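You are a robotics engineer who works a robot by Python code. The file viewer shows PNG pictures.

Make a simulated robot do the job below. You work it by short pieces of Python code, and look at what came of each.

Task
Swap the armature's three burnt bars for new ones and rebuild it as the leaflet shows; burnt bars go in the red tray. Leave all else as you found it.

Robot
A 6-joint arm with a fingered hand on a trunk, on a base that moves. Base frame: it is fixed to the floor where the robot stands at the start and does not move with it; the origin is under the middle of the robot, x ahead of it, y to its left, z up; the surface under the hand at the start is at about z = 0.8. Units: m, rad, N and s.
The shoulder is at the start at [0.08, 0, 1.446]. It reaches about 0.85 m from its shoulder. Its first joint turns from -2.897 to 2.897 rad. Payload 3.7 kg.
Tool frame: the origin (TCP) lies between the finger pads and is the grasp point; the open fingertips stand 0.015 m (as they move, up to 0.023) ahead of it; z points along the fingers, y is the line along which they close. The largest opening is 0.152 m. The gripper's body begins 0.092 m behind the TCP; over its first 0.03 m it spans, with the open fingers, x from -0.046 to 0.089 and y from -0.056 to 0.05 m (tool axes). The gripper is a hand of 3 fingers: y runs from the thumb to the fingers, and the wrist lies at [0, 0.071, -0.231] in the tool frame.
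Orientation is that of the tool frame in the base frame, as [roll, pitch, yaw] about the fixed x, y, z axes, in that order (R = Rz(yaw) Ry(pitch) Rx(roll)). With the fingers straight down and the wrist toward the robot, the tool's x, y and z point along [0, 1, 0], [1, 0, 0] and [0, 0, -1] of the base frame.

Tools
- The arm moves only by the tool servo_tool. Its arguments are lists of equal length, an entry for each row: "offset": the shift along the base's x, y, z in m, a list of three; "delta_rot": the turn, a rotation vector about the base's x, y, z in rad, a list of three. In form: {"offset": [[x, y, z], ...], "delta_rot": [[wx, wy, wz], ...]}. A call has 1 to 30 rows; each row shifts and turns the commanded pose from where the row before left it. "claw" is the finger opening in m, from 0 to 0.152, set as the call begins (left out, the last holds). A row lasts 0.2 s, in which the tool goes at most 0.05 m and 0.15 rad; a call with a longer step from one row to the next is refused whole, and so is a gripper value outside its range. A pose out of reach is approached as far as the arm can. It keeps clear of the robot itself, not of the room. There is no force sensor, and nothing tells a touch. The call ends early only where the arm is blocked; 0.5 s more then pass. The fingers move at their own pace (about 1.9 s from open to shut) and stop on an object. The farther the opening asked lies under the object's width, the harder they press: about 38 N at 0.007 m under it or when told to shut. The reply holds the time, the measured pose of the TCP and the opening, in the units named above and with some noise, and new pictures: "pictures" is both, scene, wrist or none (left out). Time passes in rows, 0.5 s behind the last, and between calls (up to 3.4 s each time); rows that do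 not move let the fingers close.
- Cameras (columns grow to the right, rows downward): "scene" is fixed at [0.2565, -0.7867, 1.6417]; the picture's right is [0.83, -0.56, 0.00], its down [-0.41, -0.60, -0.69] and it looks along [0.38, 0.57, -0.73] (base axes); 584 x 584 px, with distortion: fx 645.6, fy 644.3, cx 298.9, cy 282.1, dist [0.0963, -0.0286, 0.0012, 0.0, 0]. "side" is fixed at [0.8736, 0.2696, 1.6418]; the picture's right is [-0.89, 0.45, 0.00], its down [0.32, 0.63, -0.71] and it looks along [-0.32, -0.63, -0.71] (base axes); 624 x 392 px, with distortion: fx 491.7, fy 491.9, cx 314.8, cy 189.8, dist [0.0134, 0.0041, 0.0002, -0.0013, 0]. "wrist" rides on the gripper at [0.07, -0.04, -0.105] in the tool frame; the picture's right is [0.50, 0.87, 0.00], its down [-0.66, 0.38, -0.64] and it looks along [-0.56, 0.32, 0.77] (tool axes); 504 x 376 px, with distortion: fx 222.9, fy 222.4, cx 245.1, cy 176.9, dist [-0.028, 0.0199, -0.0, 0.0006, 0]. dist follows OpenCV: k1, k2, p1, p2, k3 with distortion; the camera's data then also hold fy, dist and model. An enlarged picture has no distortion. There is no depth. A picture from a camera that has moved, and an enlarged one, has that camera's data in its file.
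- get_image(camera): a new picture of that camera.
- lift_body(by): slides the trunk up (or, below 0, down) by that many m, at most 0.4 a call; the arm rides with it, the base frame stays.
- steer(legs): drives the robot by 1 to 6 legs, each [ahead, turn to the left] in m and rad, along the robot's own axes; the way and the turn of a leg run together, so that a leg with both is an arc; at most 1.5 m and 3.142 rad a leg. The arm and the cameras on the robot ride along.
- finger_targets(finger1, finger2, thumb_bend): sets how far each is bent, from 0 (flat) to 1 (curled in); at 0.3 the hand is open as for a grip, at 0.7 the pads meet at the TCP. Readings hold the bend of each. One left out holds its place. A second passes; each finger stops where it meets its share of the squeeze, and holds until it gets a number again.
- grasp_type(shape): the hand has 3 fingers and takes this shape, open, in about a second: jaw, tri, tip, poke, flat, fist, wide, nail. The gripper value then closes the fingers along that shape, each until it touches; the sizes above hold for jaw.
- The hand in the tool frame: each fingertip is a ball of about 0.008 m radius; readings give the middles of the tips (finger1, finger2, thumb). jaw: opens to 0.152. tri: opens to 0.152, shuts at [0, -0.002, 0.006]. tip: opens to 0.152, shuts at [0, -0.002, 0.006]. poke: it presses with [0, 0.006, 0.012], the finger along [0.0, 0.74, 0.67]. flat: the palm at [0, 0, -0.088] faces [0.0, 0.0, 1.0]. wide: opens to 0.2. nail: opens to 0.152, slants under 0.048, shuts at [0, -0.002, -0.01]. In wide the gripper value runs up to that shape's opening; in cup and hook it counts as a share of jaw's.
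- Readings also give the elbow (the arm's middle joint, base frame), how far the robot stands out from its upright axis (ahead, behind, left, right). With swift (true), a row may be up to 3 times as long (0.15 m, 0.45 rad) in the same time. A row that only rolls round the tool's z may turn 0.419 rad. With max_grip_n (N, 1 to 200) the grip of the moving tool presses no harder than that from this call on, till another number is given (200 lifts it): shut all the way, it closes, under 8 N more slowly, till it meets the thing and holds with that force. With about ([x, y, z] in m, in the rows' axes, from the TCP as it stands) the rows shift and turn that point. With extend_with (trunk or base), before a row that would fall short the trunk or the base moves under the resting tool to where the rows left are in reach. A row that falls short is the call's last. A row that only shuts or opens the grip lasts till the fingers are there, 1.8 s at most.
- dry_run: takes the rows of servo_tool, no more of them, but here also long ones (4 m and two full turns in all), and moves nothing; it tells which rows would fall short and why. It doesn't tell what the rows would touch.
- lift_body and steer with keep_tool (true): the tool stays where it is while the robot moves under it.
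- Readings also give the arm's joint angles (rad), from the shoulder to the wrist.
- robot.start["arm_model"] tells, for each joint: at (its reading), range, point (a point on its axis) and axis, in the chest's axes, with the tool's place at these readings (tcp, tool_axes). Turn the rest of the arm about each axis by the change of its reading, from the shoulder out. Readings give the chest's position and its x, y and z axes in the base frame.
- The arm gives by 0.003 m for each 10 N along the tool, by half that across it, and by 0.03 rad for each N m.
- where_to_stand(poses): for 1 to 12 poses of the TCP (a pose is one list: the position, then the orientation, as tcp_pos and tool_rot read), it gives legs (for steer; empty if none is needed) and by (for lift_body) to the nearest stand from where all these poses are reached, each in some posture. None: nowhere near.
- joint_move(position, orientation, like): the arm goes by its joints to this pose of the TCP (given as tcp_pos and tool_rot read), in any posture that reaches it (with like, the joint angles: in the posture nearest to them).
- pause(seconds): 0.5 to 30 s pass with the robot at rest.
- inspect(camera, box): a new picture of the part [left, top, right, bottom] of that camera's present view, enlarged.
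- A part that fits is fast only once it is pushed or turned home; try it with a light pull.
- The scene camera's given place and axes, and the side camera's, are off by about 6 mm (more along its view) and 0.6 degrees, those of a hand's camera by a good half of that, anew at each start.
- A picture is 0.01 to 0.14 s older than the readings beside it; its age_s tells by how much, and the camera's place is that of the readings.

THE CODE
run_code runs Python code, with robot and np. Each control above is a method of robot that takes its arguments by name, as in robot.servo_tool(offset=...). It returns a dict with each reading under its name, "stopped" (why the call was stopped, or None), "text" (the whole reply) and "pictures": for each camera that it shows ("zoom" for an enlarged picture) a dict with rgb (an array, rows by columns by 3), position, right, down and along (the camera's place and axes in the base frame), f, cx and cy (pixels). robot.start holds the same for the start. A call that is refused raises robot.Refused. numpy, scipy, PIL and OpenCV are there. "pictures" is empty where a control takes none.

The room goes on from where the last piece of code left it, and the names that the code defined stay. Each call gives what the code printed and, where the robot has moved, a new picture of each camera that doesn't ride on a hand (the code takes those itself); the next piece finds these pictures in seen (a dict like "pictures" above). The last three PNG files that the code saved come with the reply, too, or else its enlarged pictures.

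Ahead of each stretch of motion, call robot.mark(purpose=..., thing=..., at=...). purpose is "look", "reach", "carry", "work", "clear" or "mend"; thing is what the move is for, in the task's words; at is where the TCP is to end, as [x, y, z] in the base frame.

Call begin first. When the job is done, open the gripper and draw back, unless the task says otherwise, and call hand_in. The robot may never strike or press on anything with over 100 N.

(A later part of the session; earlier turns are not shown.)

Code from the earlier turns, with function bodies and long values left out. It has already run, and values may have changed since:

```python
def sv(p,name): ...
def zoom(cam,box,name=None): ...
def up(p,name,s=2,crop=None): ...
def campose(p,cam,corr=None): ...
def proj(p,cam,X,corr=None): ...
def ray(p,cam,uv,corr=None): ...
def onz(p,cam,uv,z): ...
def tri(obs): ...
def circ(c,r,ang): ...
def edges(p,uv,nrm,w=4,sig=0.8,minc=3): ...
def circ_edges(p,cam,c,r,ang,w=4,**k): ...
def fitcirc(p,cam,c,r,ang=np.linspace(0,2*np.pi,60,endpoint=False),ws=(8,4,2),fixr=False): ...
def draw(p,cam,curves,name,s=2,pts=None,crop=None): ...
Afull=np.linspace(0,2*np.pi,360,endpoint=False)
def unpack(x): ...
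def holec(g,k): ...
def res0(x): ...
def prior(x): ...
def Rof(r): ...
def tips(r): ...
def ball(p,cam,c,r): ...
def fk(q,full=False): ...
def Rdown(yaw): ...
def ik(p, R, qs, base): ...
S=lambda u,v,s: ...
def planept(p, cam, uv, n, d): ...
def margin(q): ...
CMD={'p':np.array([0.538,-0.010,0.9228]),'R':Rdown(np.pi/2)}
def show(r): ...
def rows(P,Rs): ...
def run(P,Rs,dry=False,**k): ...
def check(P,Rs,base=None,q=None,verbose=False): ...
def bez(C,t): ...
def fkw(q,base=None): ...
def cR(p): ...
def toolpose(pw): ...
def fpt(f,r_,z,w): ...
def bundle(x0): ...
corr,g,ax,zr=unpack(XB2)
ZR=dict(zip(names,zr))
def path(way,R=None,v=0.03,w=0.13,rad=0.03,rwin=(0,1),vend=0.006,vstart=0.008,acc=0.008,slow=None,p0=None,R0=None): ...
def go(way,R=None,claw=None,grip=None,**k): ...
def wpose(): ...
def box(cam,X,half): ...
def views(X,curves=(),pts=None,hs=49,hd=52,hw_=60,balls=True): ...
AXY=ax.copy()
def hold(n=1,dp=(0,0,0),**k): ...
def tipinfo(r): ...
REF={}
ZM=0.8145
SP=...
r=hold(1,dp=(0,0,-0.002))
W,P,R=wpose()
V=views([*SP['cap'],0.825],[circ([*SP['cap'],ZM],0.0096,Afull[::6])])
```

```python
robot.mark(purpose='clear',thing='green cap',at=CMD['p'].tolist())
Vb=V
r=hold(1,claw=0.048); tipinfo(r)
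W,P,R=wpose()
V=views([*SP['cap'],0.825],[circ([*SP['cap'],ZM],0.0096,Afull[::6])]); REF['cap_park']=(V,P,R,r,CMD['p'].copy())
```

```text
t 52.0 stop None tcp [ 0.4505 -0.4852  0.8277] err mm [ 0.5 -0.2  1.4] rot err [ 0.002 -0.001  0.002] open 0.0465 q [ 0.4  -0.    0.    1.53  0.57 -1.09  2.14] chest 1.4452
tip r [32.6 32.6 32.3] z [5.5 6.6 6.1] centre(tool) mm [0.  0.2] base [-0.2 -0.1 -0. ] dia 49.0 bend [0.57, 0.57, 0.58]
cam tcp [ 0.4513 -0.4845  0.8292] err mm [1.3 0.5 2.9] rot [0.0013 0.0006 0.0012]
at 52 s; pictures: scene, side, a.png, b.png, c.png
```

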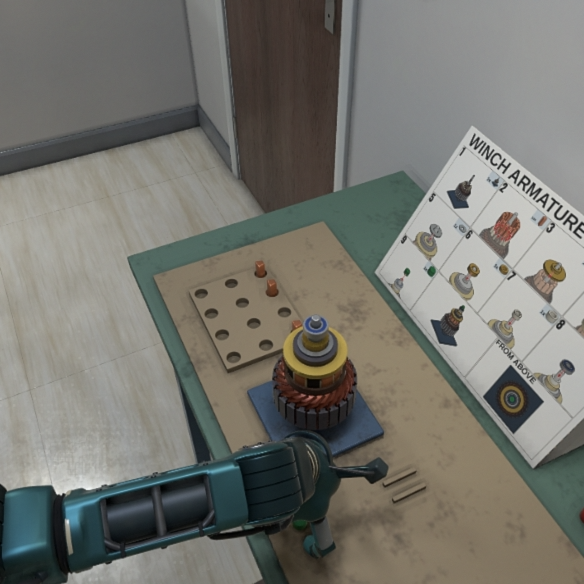

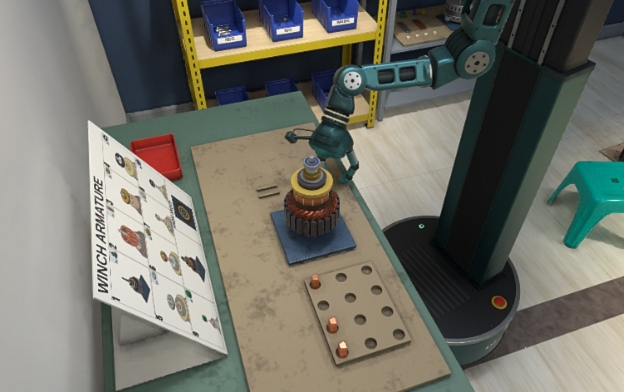

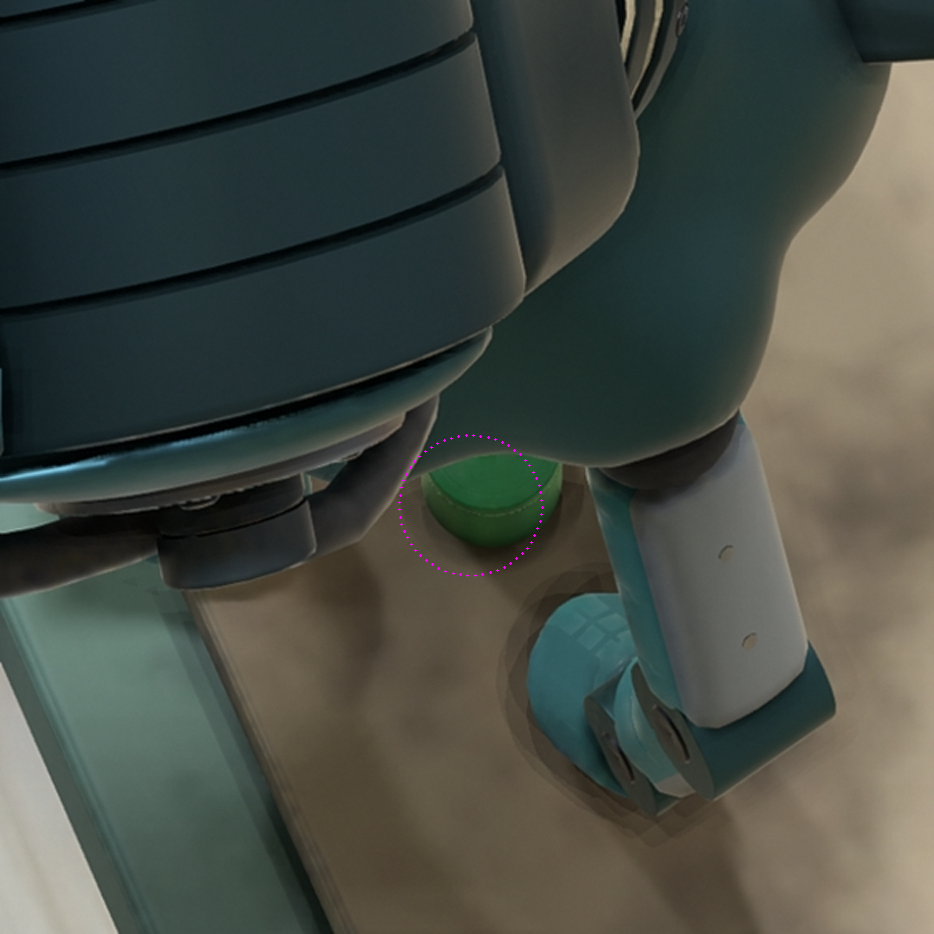

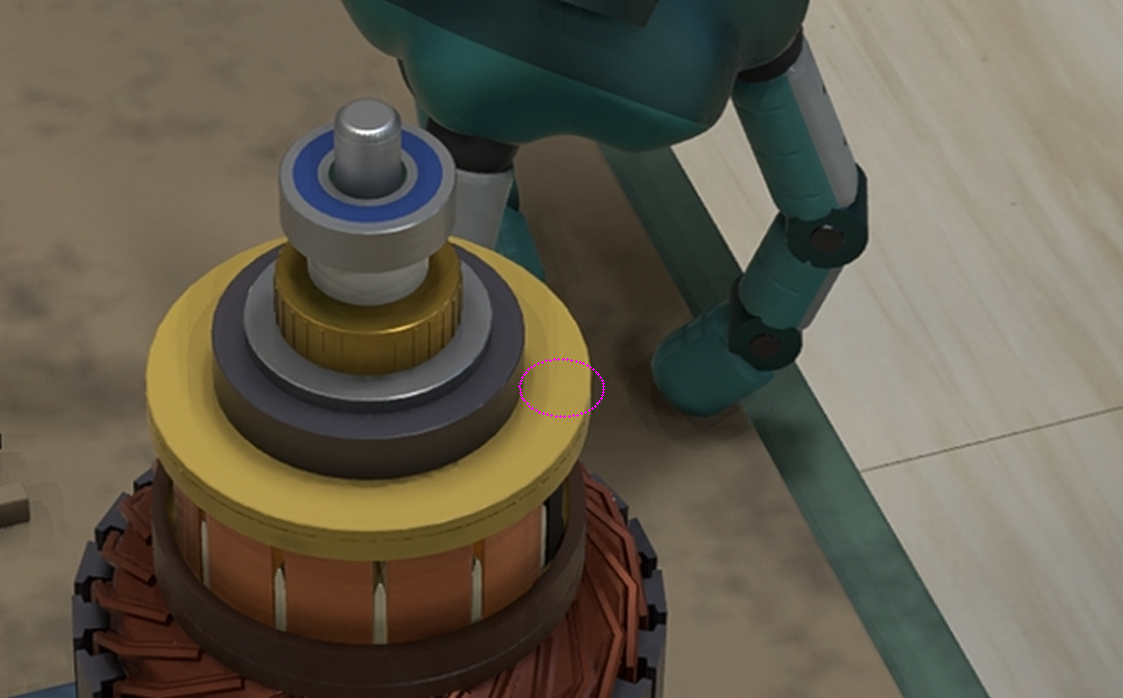

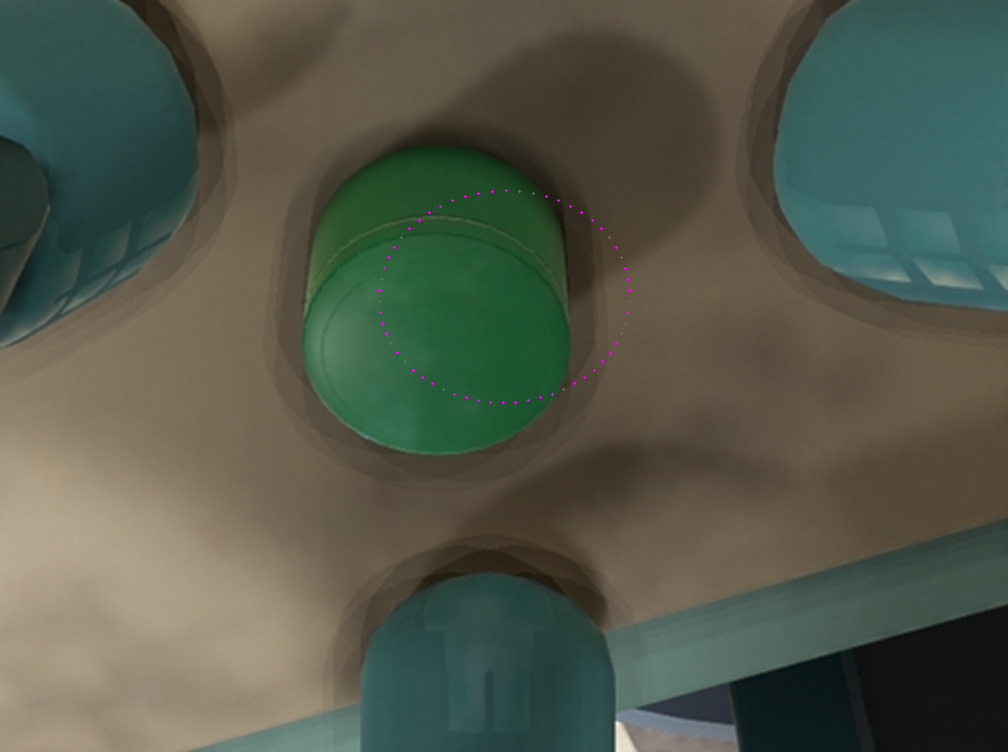

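```python
AXC=AXY+[-0.0003,0.0005]
robot.mark(purpose='reach',thing='bearing',at=[*AXC,1.0222])
r=go([[*SP['cap'],1.085],[*AXC,1.075],[*AXC,1.0222]],rad=[0.09,0.03],v=0.04,vend=0.004)
r=hold(1,claw=0.0,max_grip_n=12); tipinfo(r)
W,P,R=wpose()
V=views([*AXY,1.02],[circ([*ax,ZR['brg_t'][0]],ZR['brg_t'][1],Afull[::6])],pts=tips(r)); REF['brg']=(V,P,R,r,CMD['p'].copy())
```

```text
rows 15 min margin 0.150 joint 6 row 8, max err 0.0000, min elbow 1.58 end q [ 0.    0.36  0.    1.8   0.28 -1.51  2.78]
t 55.4 stop None tcp [ 0.5617 -0.3638  1.0233] err mm [ 1.5 -1.6  1.1] rot err [0.004 0.004 0.001] open 0.0475 q [ 0.    0.36  0.    1.79  0.28 -1.51  2.78] chest 1.4452
t 56.7 stop None tcp [ 0.5615 -0.3638  1.0233] err mm [ 1.3 -1.6  1.1] rot err [0.004 0.004 0.002] open 0.0283 q [ 0.    0.36  0.    1.8   0.28 -1.51  2.77] chest 1.4452
tip r [20.9 21.5 20.9] z [6.1 6.8 6. ] centre(tool) mm [-0.4  0.2] base [-0.4  0.2  0. ] dia 26.2 bend [0.63, 0.63, 0.63]
cam tcp [ 0.5604 -0.3633  1.0238] err mm [ 0.2 -1.1  1.6] rot [0.0027 0.0041 0.001 ]
at 57 s; pictures: scene, side, a.png, b.png, c.png
```

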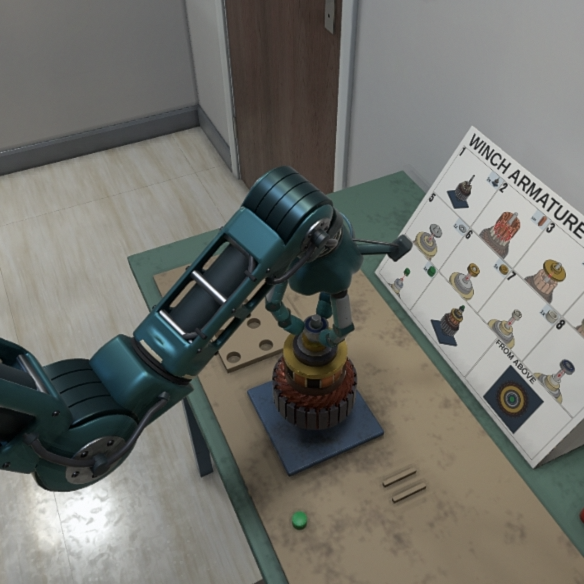

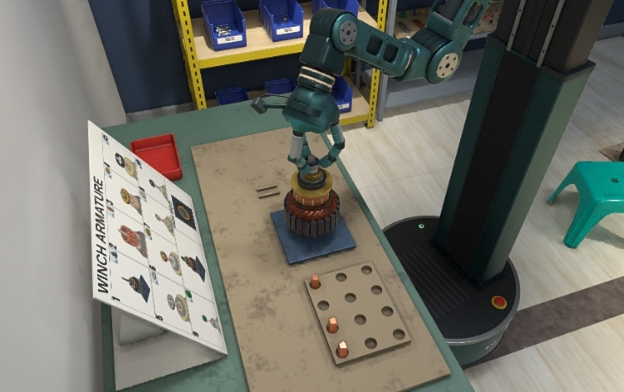

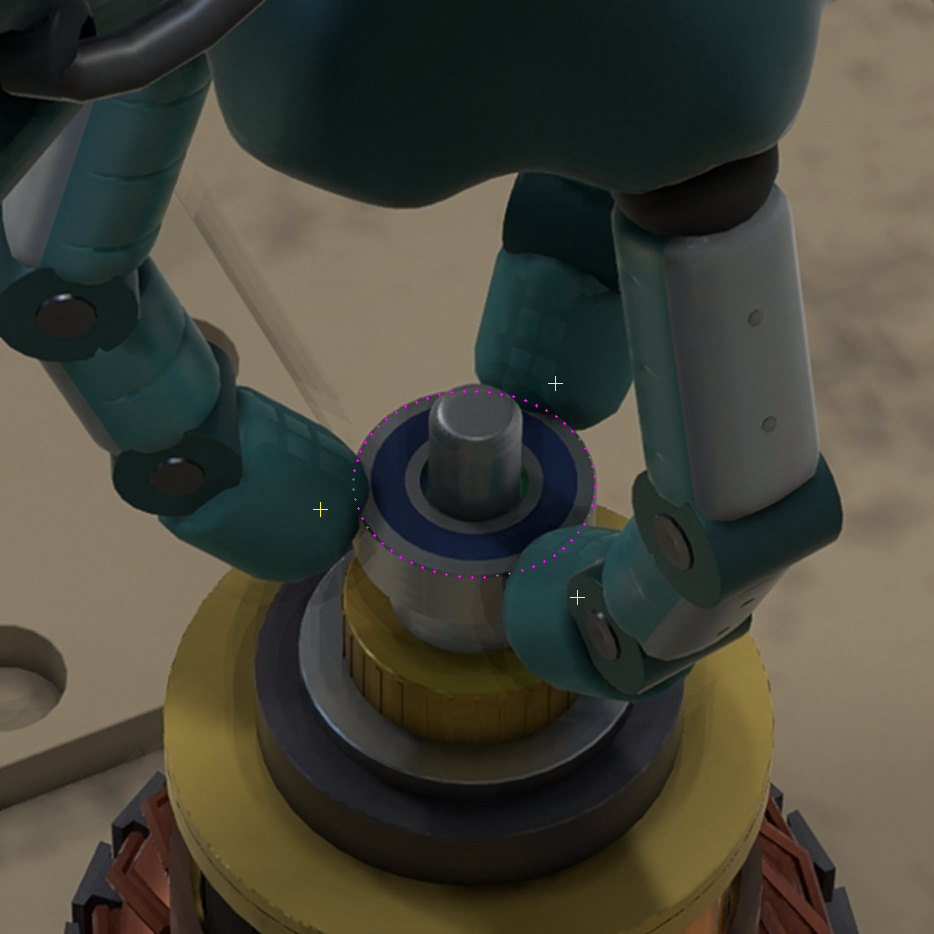

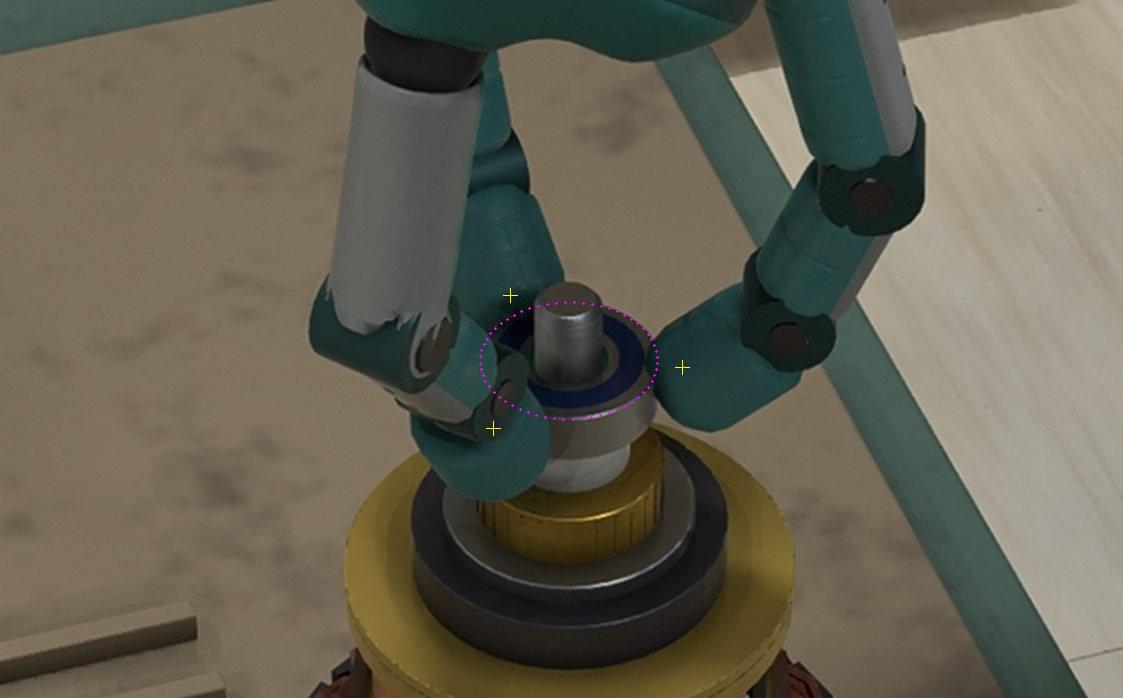

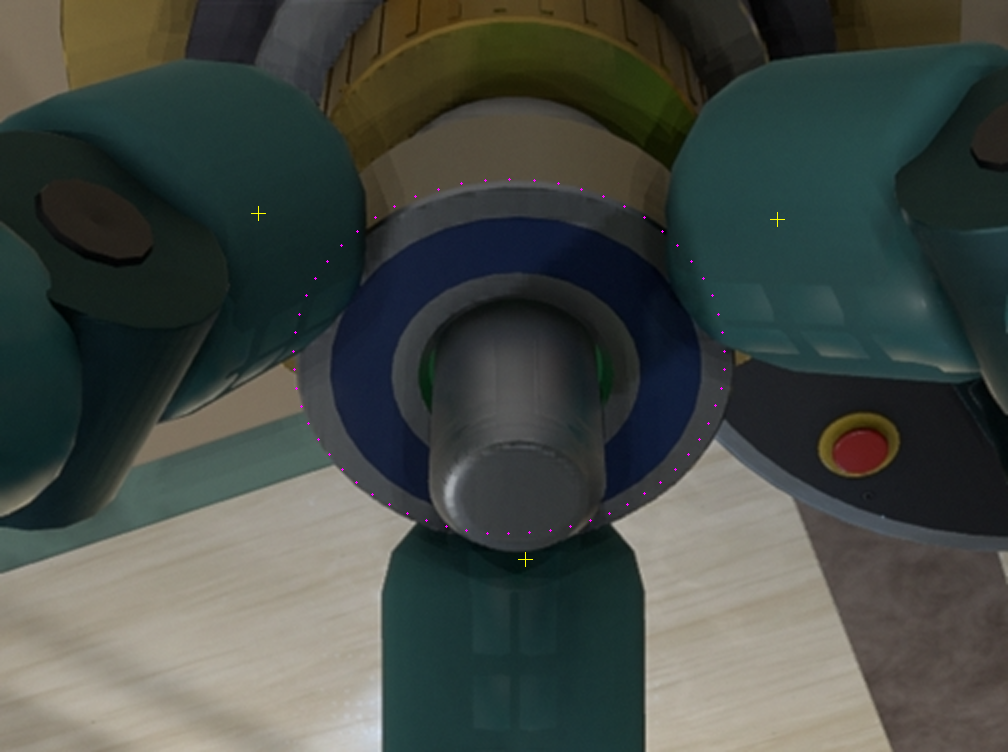

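```python
robot.mark(purpose='work',thing='bearing',at=[*AXY,1.058])
r=go([CMD['p']+[0,0.0005,0.036]],v=0.008,vstart=0.001,acc=0.001,claw=0.0,grip=25); tipinfo(r)
W,P,R=wpose()
V=views([*AXY,1.03],[circ([*ax,1.0094],0.011,Afull[::6])]); REF['brg_up']=(V,P,R,r,CMD['p'].copy())
```

```text
rows 8 min margin 0.192 joint 7 row 7, max err 0.0000, min elbow 1.80 end q [ 0.    0.41  0.    1.87  0.28 -1.62  2.81]
t 58.9 stop None tcp [ 0.5598 -0.3634  1.059 ] err mm [-0.4 -1.7  0.8] rot err [0.002 0.    0.   ] open 0.0027 q [ 0.    0.41  0.    1.87  0.28 -1.63  2.81] chest 1.4452
tip r [ 9.8  9.4 10.1] z [6.4 5.3 5.9] centre(tool) mm [ 0.2 -0.3] base [ 0.4 -0.1 -0. ] dia 3.6 bend [0.69, 0.69, 0.69]
cam tcp [ 0.5599 -0.361   1.0606] err mm [-0.3  0.6  2.4] rot [0.0004 0.0021 0.0014]
at 59 s; pictures: scene, side, a.png, b.png, c.png
```

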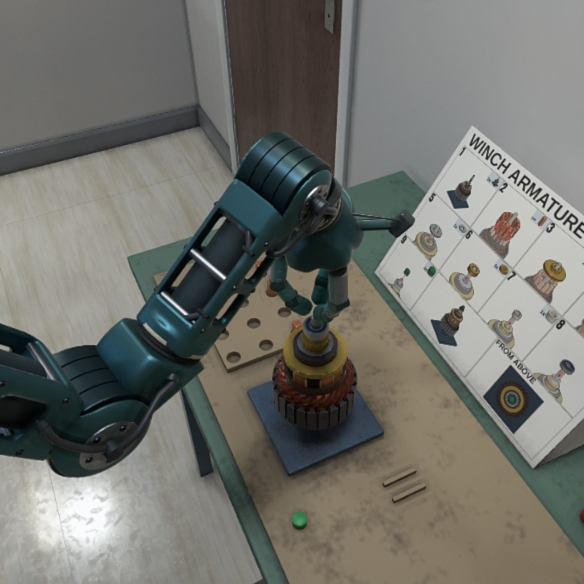

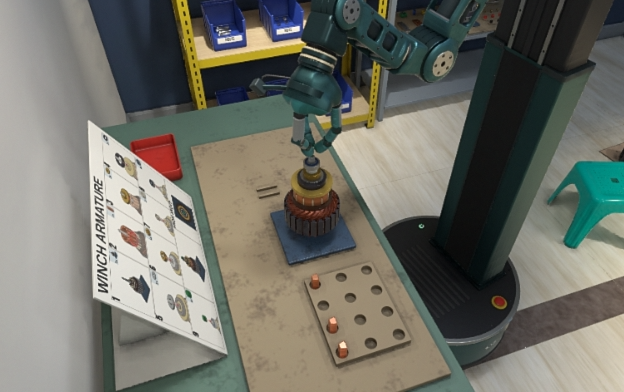

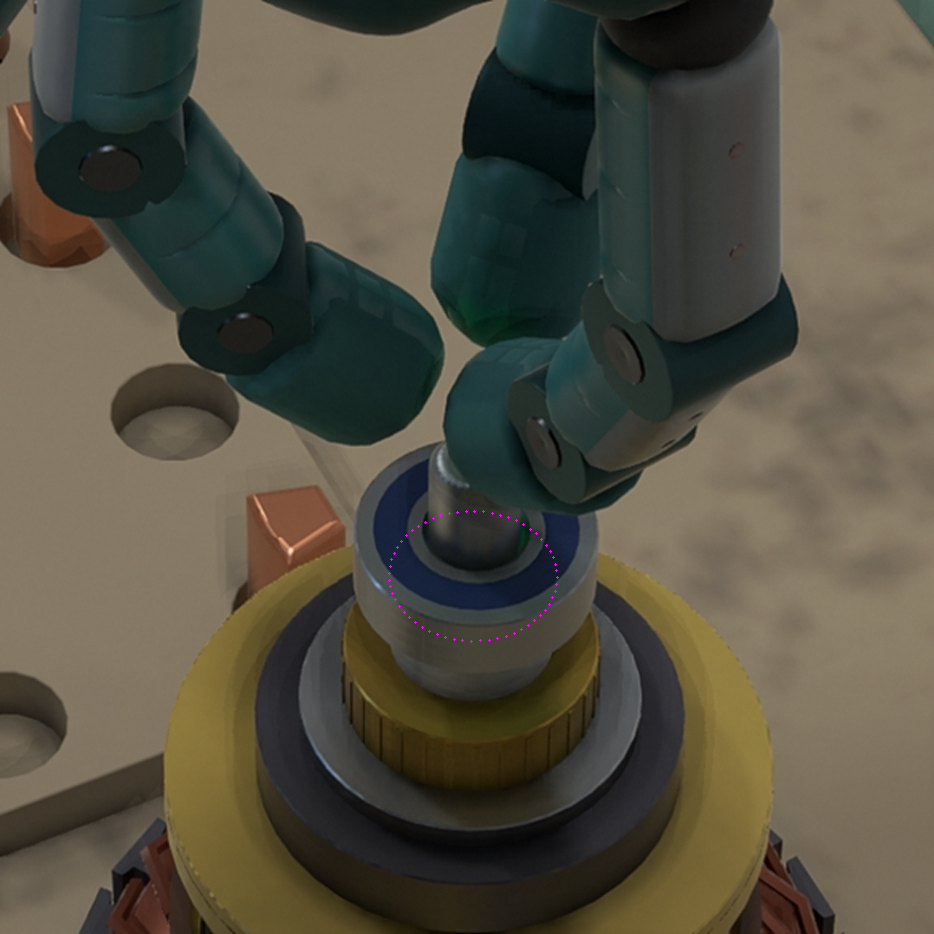

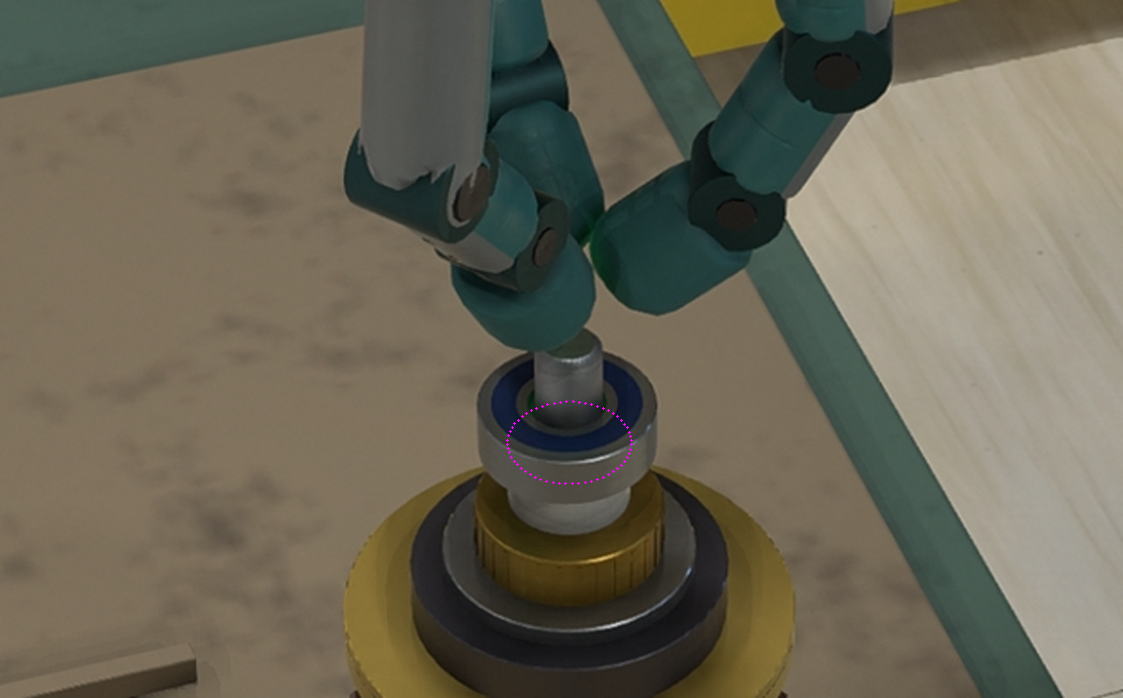

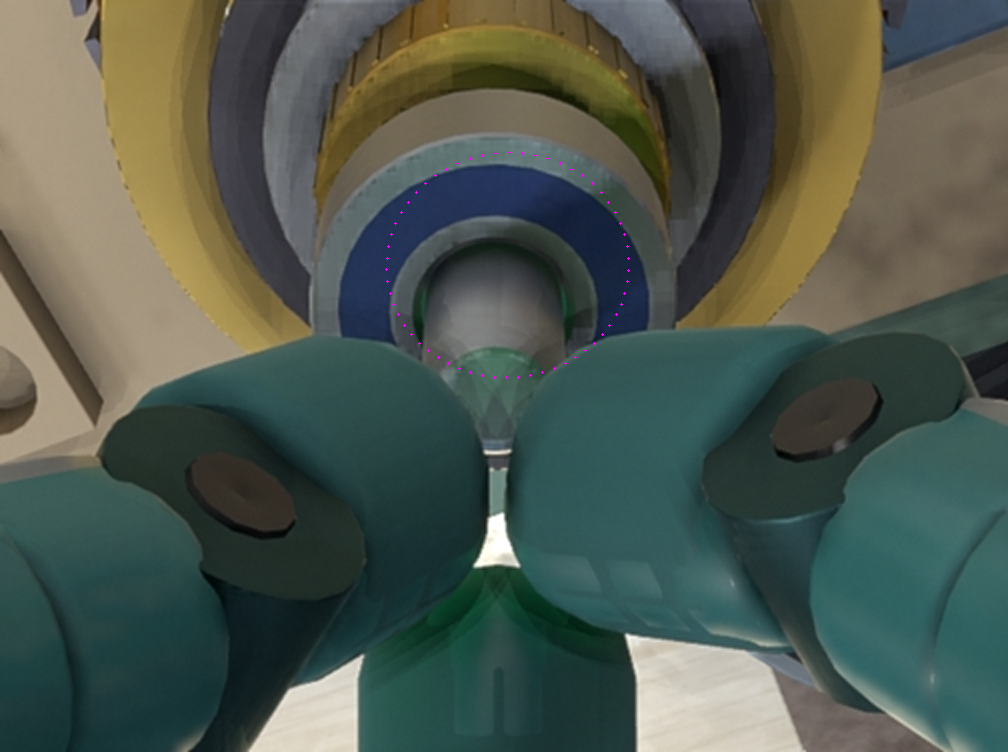

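```python
robot.mark(purpose='mend',thing='bearing',at=[*AXC,1.019])
P_=[CMD['p']+[0,0,0]]*2; Pp,Rp=path([[*(AXC+[0,0.0005]),1.0188]],v=0.01,vstart=0.003,acc=0.002,vend=0.003)
r=run(P_+Pp,[CMD['R']]*2+Rp,claw=0.046)
r=hold(1,claw=0.0,max_grip_n=25); tipinfo(r)
W,P,R=wpose()
V=views([*AXY,1.02],[circ([*ax,ZR['brg_t'][0]],ZR['brg_t'][1],Afull[::6])],pts=tips(r)); REF['brg']=(V,P,R,r,CMD['p'].copy())
```

```text
t 61.7 stop None tcp [ 0.5606 -0.3614  1.0196] err mm [0.4 0.3 0.8] rot err [0.003 0.003 0.003] open 0.0451 q [ 0.    0.35  0.    1.79  0.28 -1.5   2.77] chest 1.4452
t 63.2 stop None tcp [ 0.5609 -0.3611  1.0196] err mm [0.7 0.6 0.8] rot err [0.001 0.002 0.002] open 0.0273 q [ 0.    0.35  0.    1.79  0.28 -1.5   2.77] chest 1.4452
tip r [22.1 19.5 20.4] z [4.8 5.4 5.3] centre(tool) mm [1.5 0.3] base [ 0.5 -1.4 -0. ] dia 25.4 bend [0.63, 0.64, 0.63]
cam tcp [ 0.5601 -0.3616  1.0205] err mm [-0.1  0.   1.7] rot [0.0015 0.0013 0.0019]
at 63 s; pictures: scene, side, a.png, b.png, c.png
```

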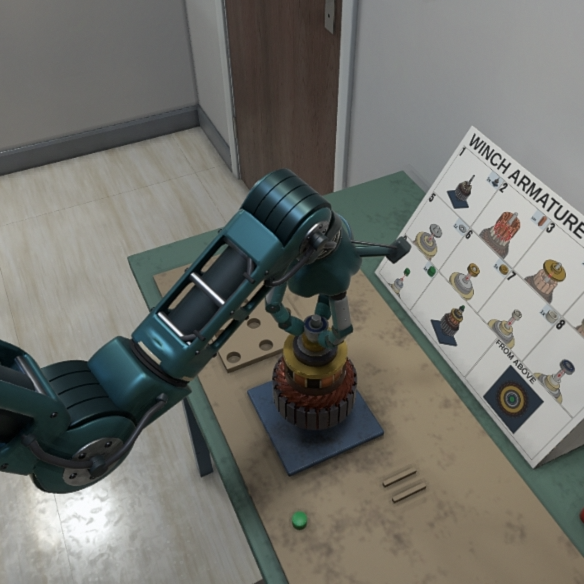

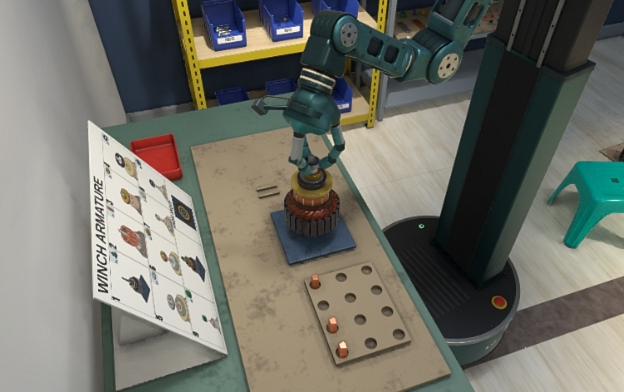

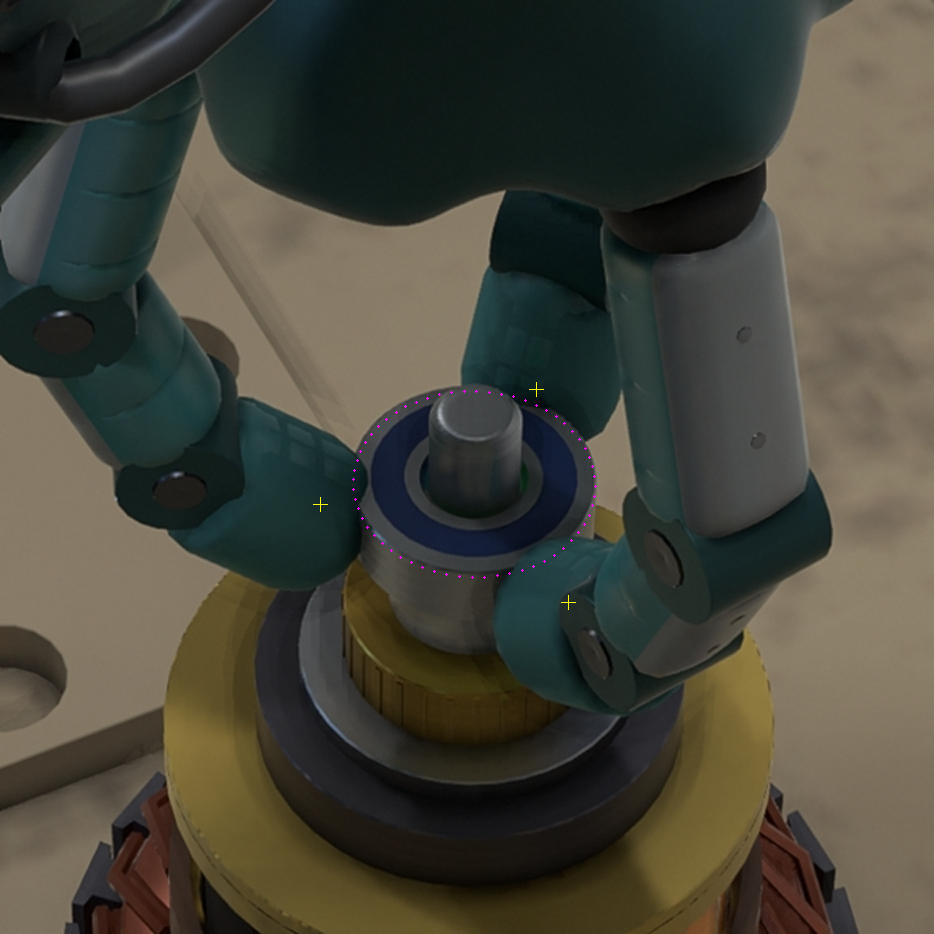

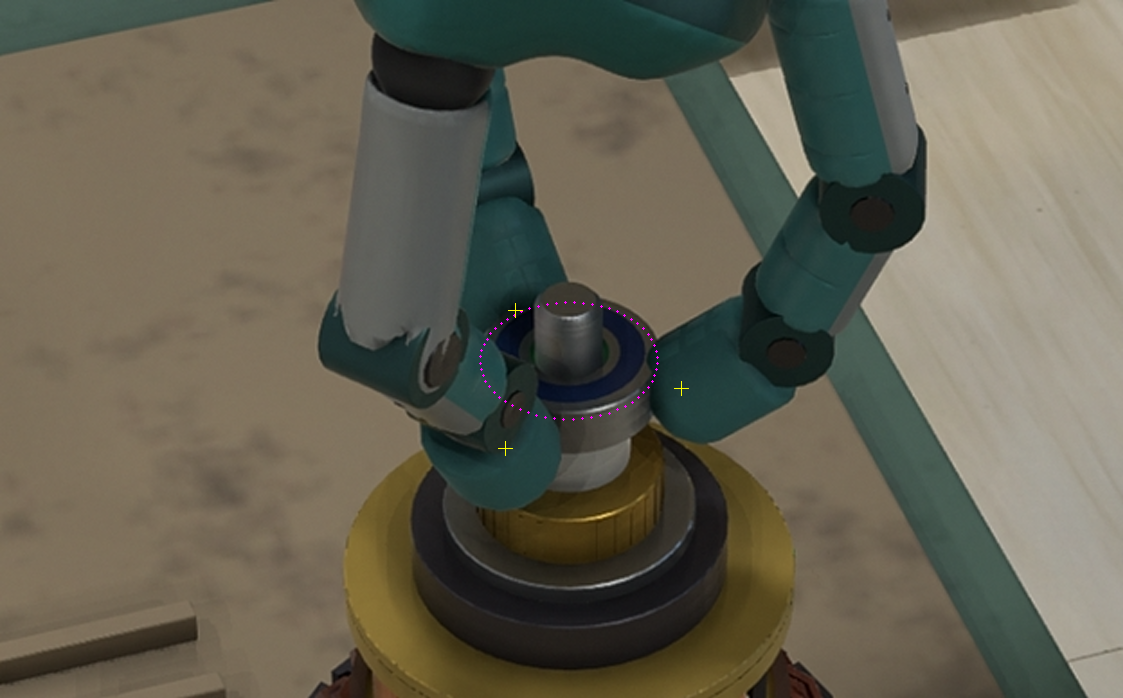

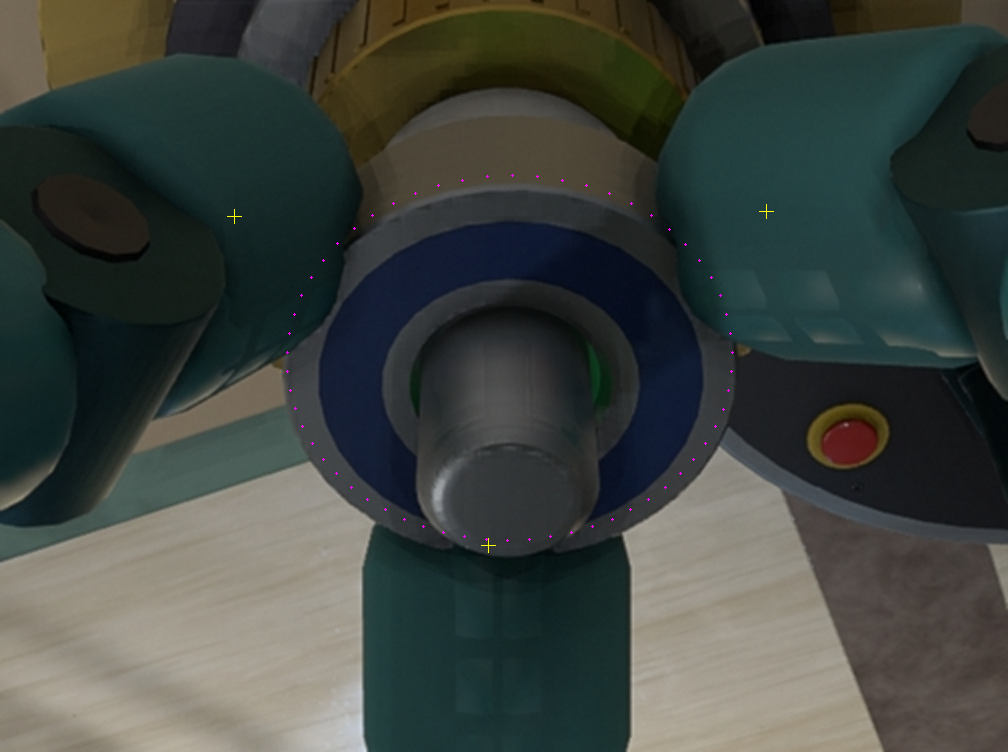

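```python
robot.mark(purpose='work',thing='bearing',at=[*AXY,1.056])
r=go([CMD['p']+[0,-0.0005,0.037]],v=0.009,vstart=0.002,acc=0.002); tipinfo(r)
W,P,R=wpose()
V=views([*AXY,1.03],[circ([*ax,1.0094],0.011,Afull[::6])]); REF['brg_up']=(V,P,R,r,CMD['p'].copy())
```

```text
rows 6 min margin 0.195 joint 7 row 5, max err 0.0000, min elbow 1.80 end q [ 0.    0.41  0.    1.86  0.28 -1.62  2.81]
t 64.9 stop None tcp [ 0.5595 -0.3638  1.0571] err mm [-0.7 -1.6  1.3] rot err [0.001 0.002 0.002] open 0.0273 q [ 0.01  0.4   0.    1.87  0.28 -1.62  2.81] chest 1.4452
tip r [22.1 19.5 20.4] z [4.8 5.4 5.3] centre(tool) mm [1.5 0.3] base [ 0.5 -1.4 -0. ] dia 25.4 bend [0.63, 0.64, 0.63]
cam tcp [ 0.5592 -0.3634  1.0572] err mm [-1.1 -1.2  1.4] rot [ 0.0027  0.0016 -0.0003]
at 65 s; pictures: scene, side, a.png, b.png, c.png
```

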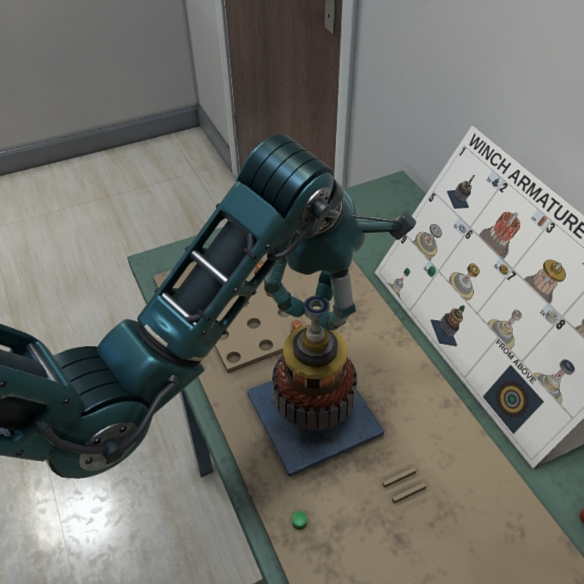

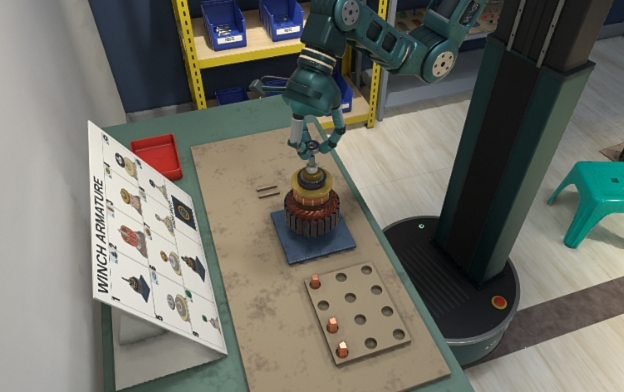

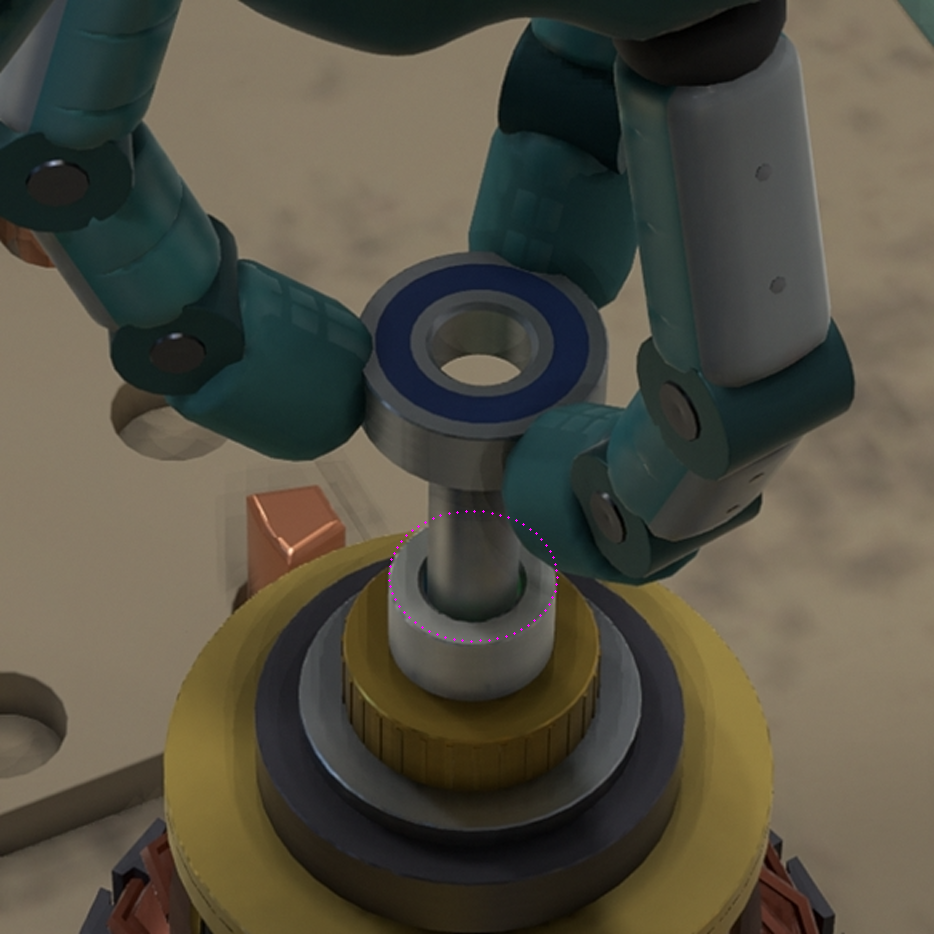

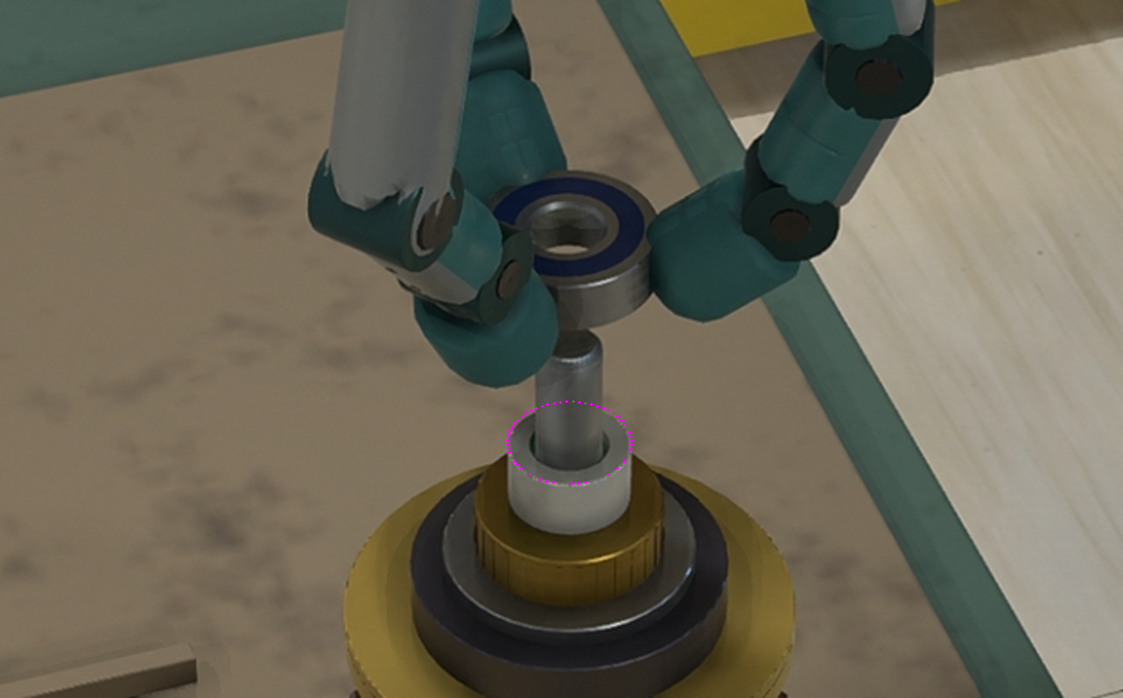

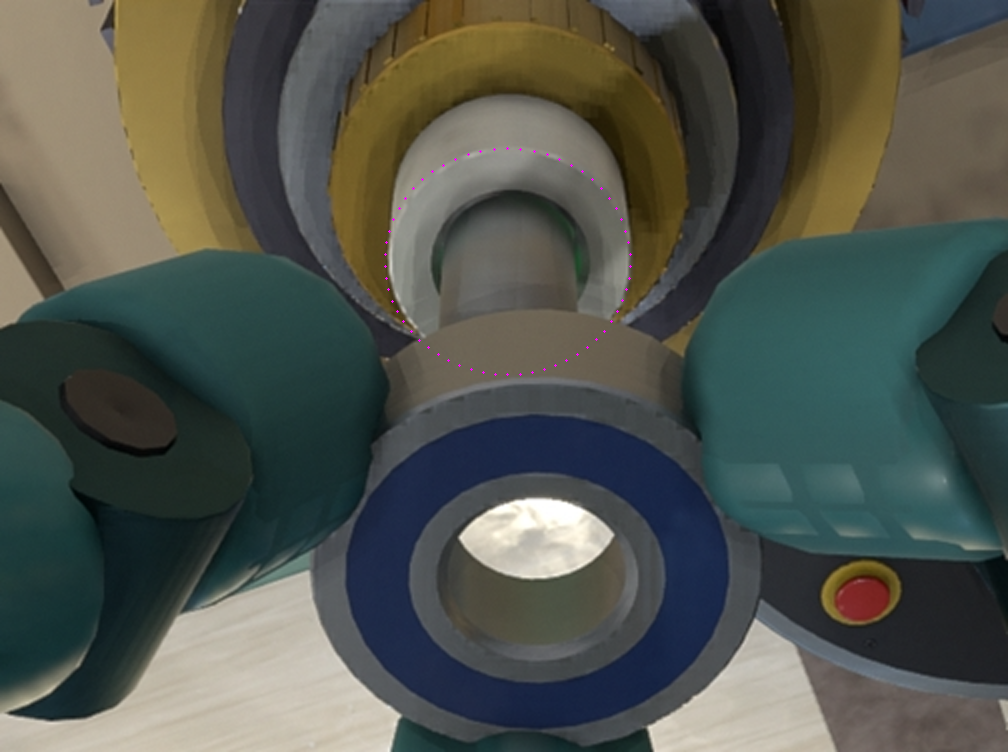

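```python
robot.mark(purpose='carry',thing='bearing',at=[*SP['brg'],0.824])
r=go([[*SP['brg'],1.06],[*SP['brg'],0.8236]],rad=0.11,v=0.04,slow=(0,1,0.008,0.004),vend=0.002); tipinfo(r)
W,P,R=wpose()
V=views([*SP['brg'],0.825],[circ([*SP['brg'],ZM],0.016,Afull[::6])])
```

```text
rows 17 min margin 0.179 joint 6 row 5, max err 0.0000, min elbow 1.44 end q [ 0.64  0.06  0.    1.44  0.65 -1.21  1.92]
t 68.5 stop None tcp [ 0.4396 -0.5607  0.8262] err mm [-0.4 -0.7  2.6] rot err [ 0.004 -0.003 -0.001] open 0.0271 q [ 0.64  0.07  0.    1.44  0.65 -1.22  1.92] chest 1.4461
tip r [22.1 19.5 20.2] z [4.8 5.4 4.8] centre(tool) mm [1.5 0.4] base [ 0.4 -1.5 -0. ] dia 25.3 bend [0.63, 0.64, 0.63]
cam tcp [ 0.4403 -0.5616  0.8275] err mm [ 0.3 -1.6  3.9] rot [ 0.002  -0.0008  0.0016]
at 69 s; pictures: scene, side, a.png, b.png, c.png
```

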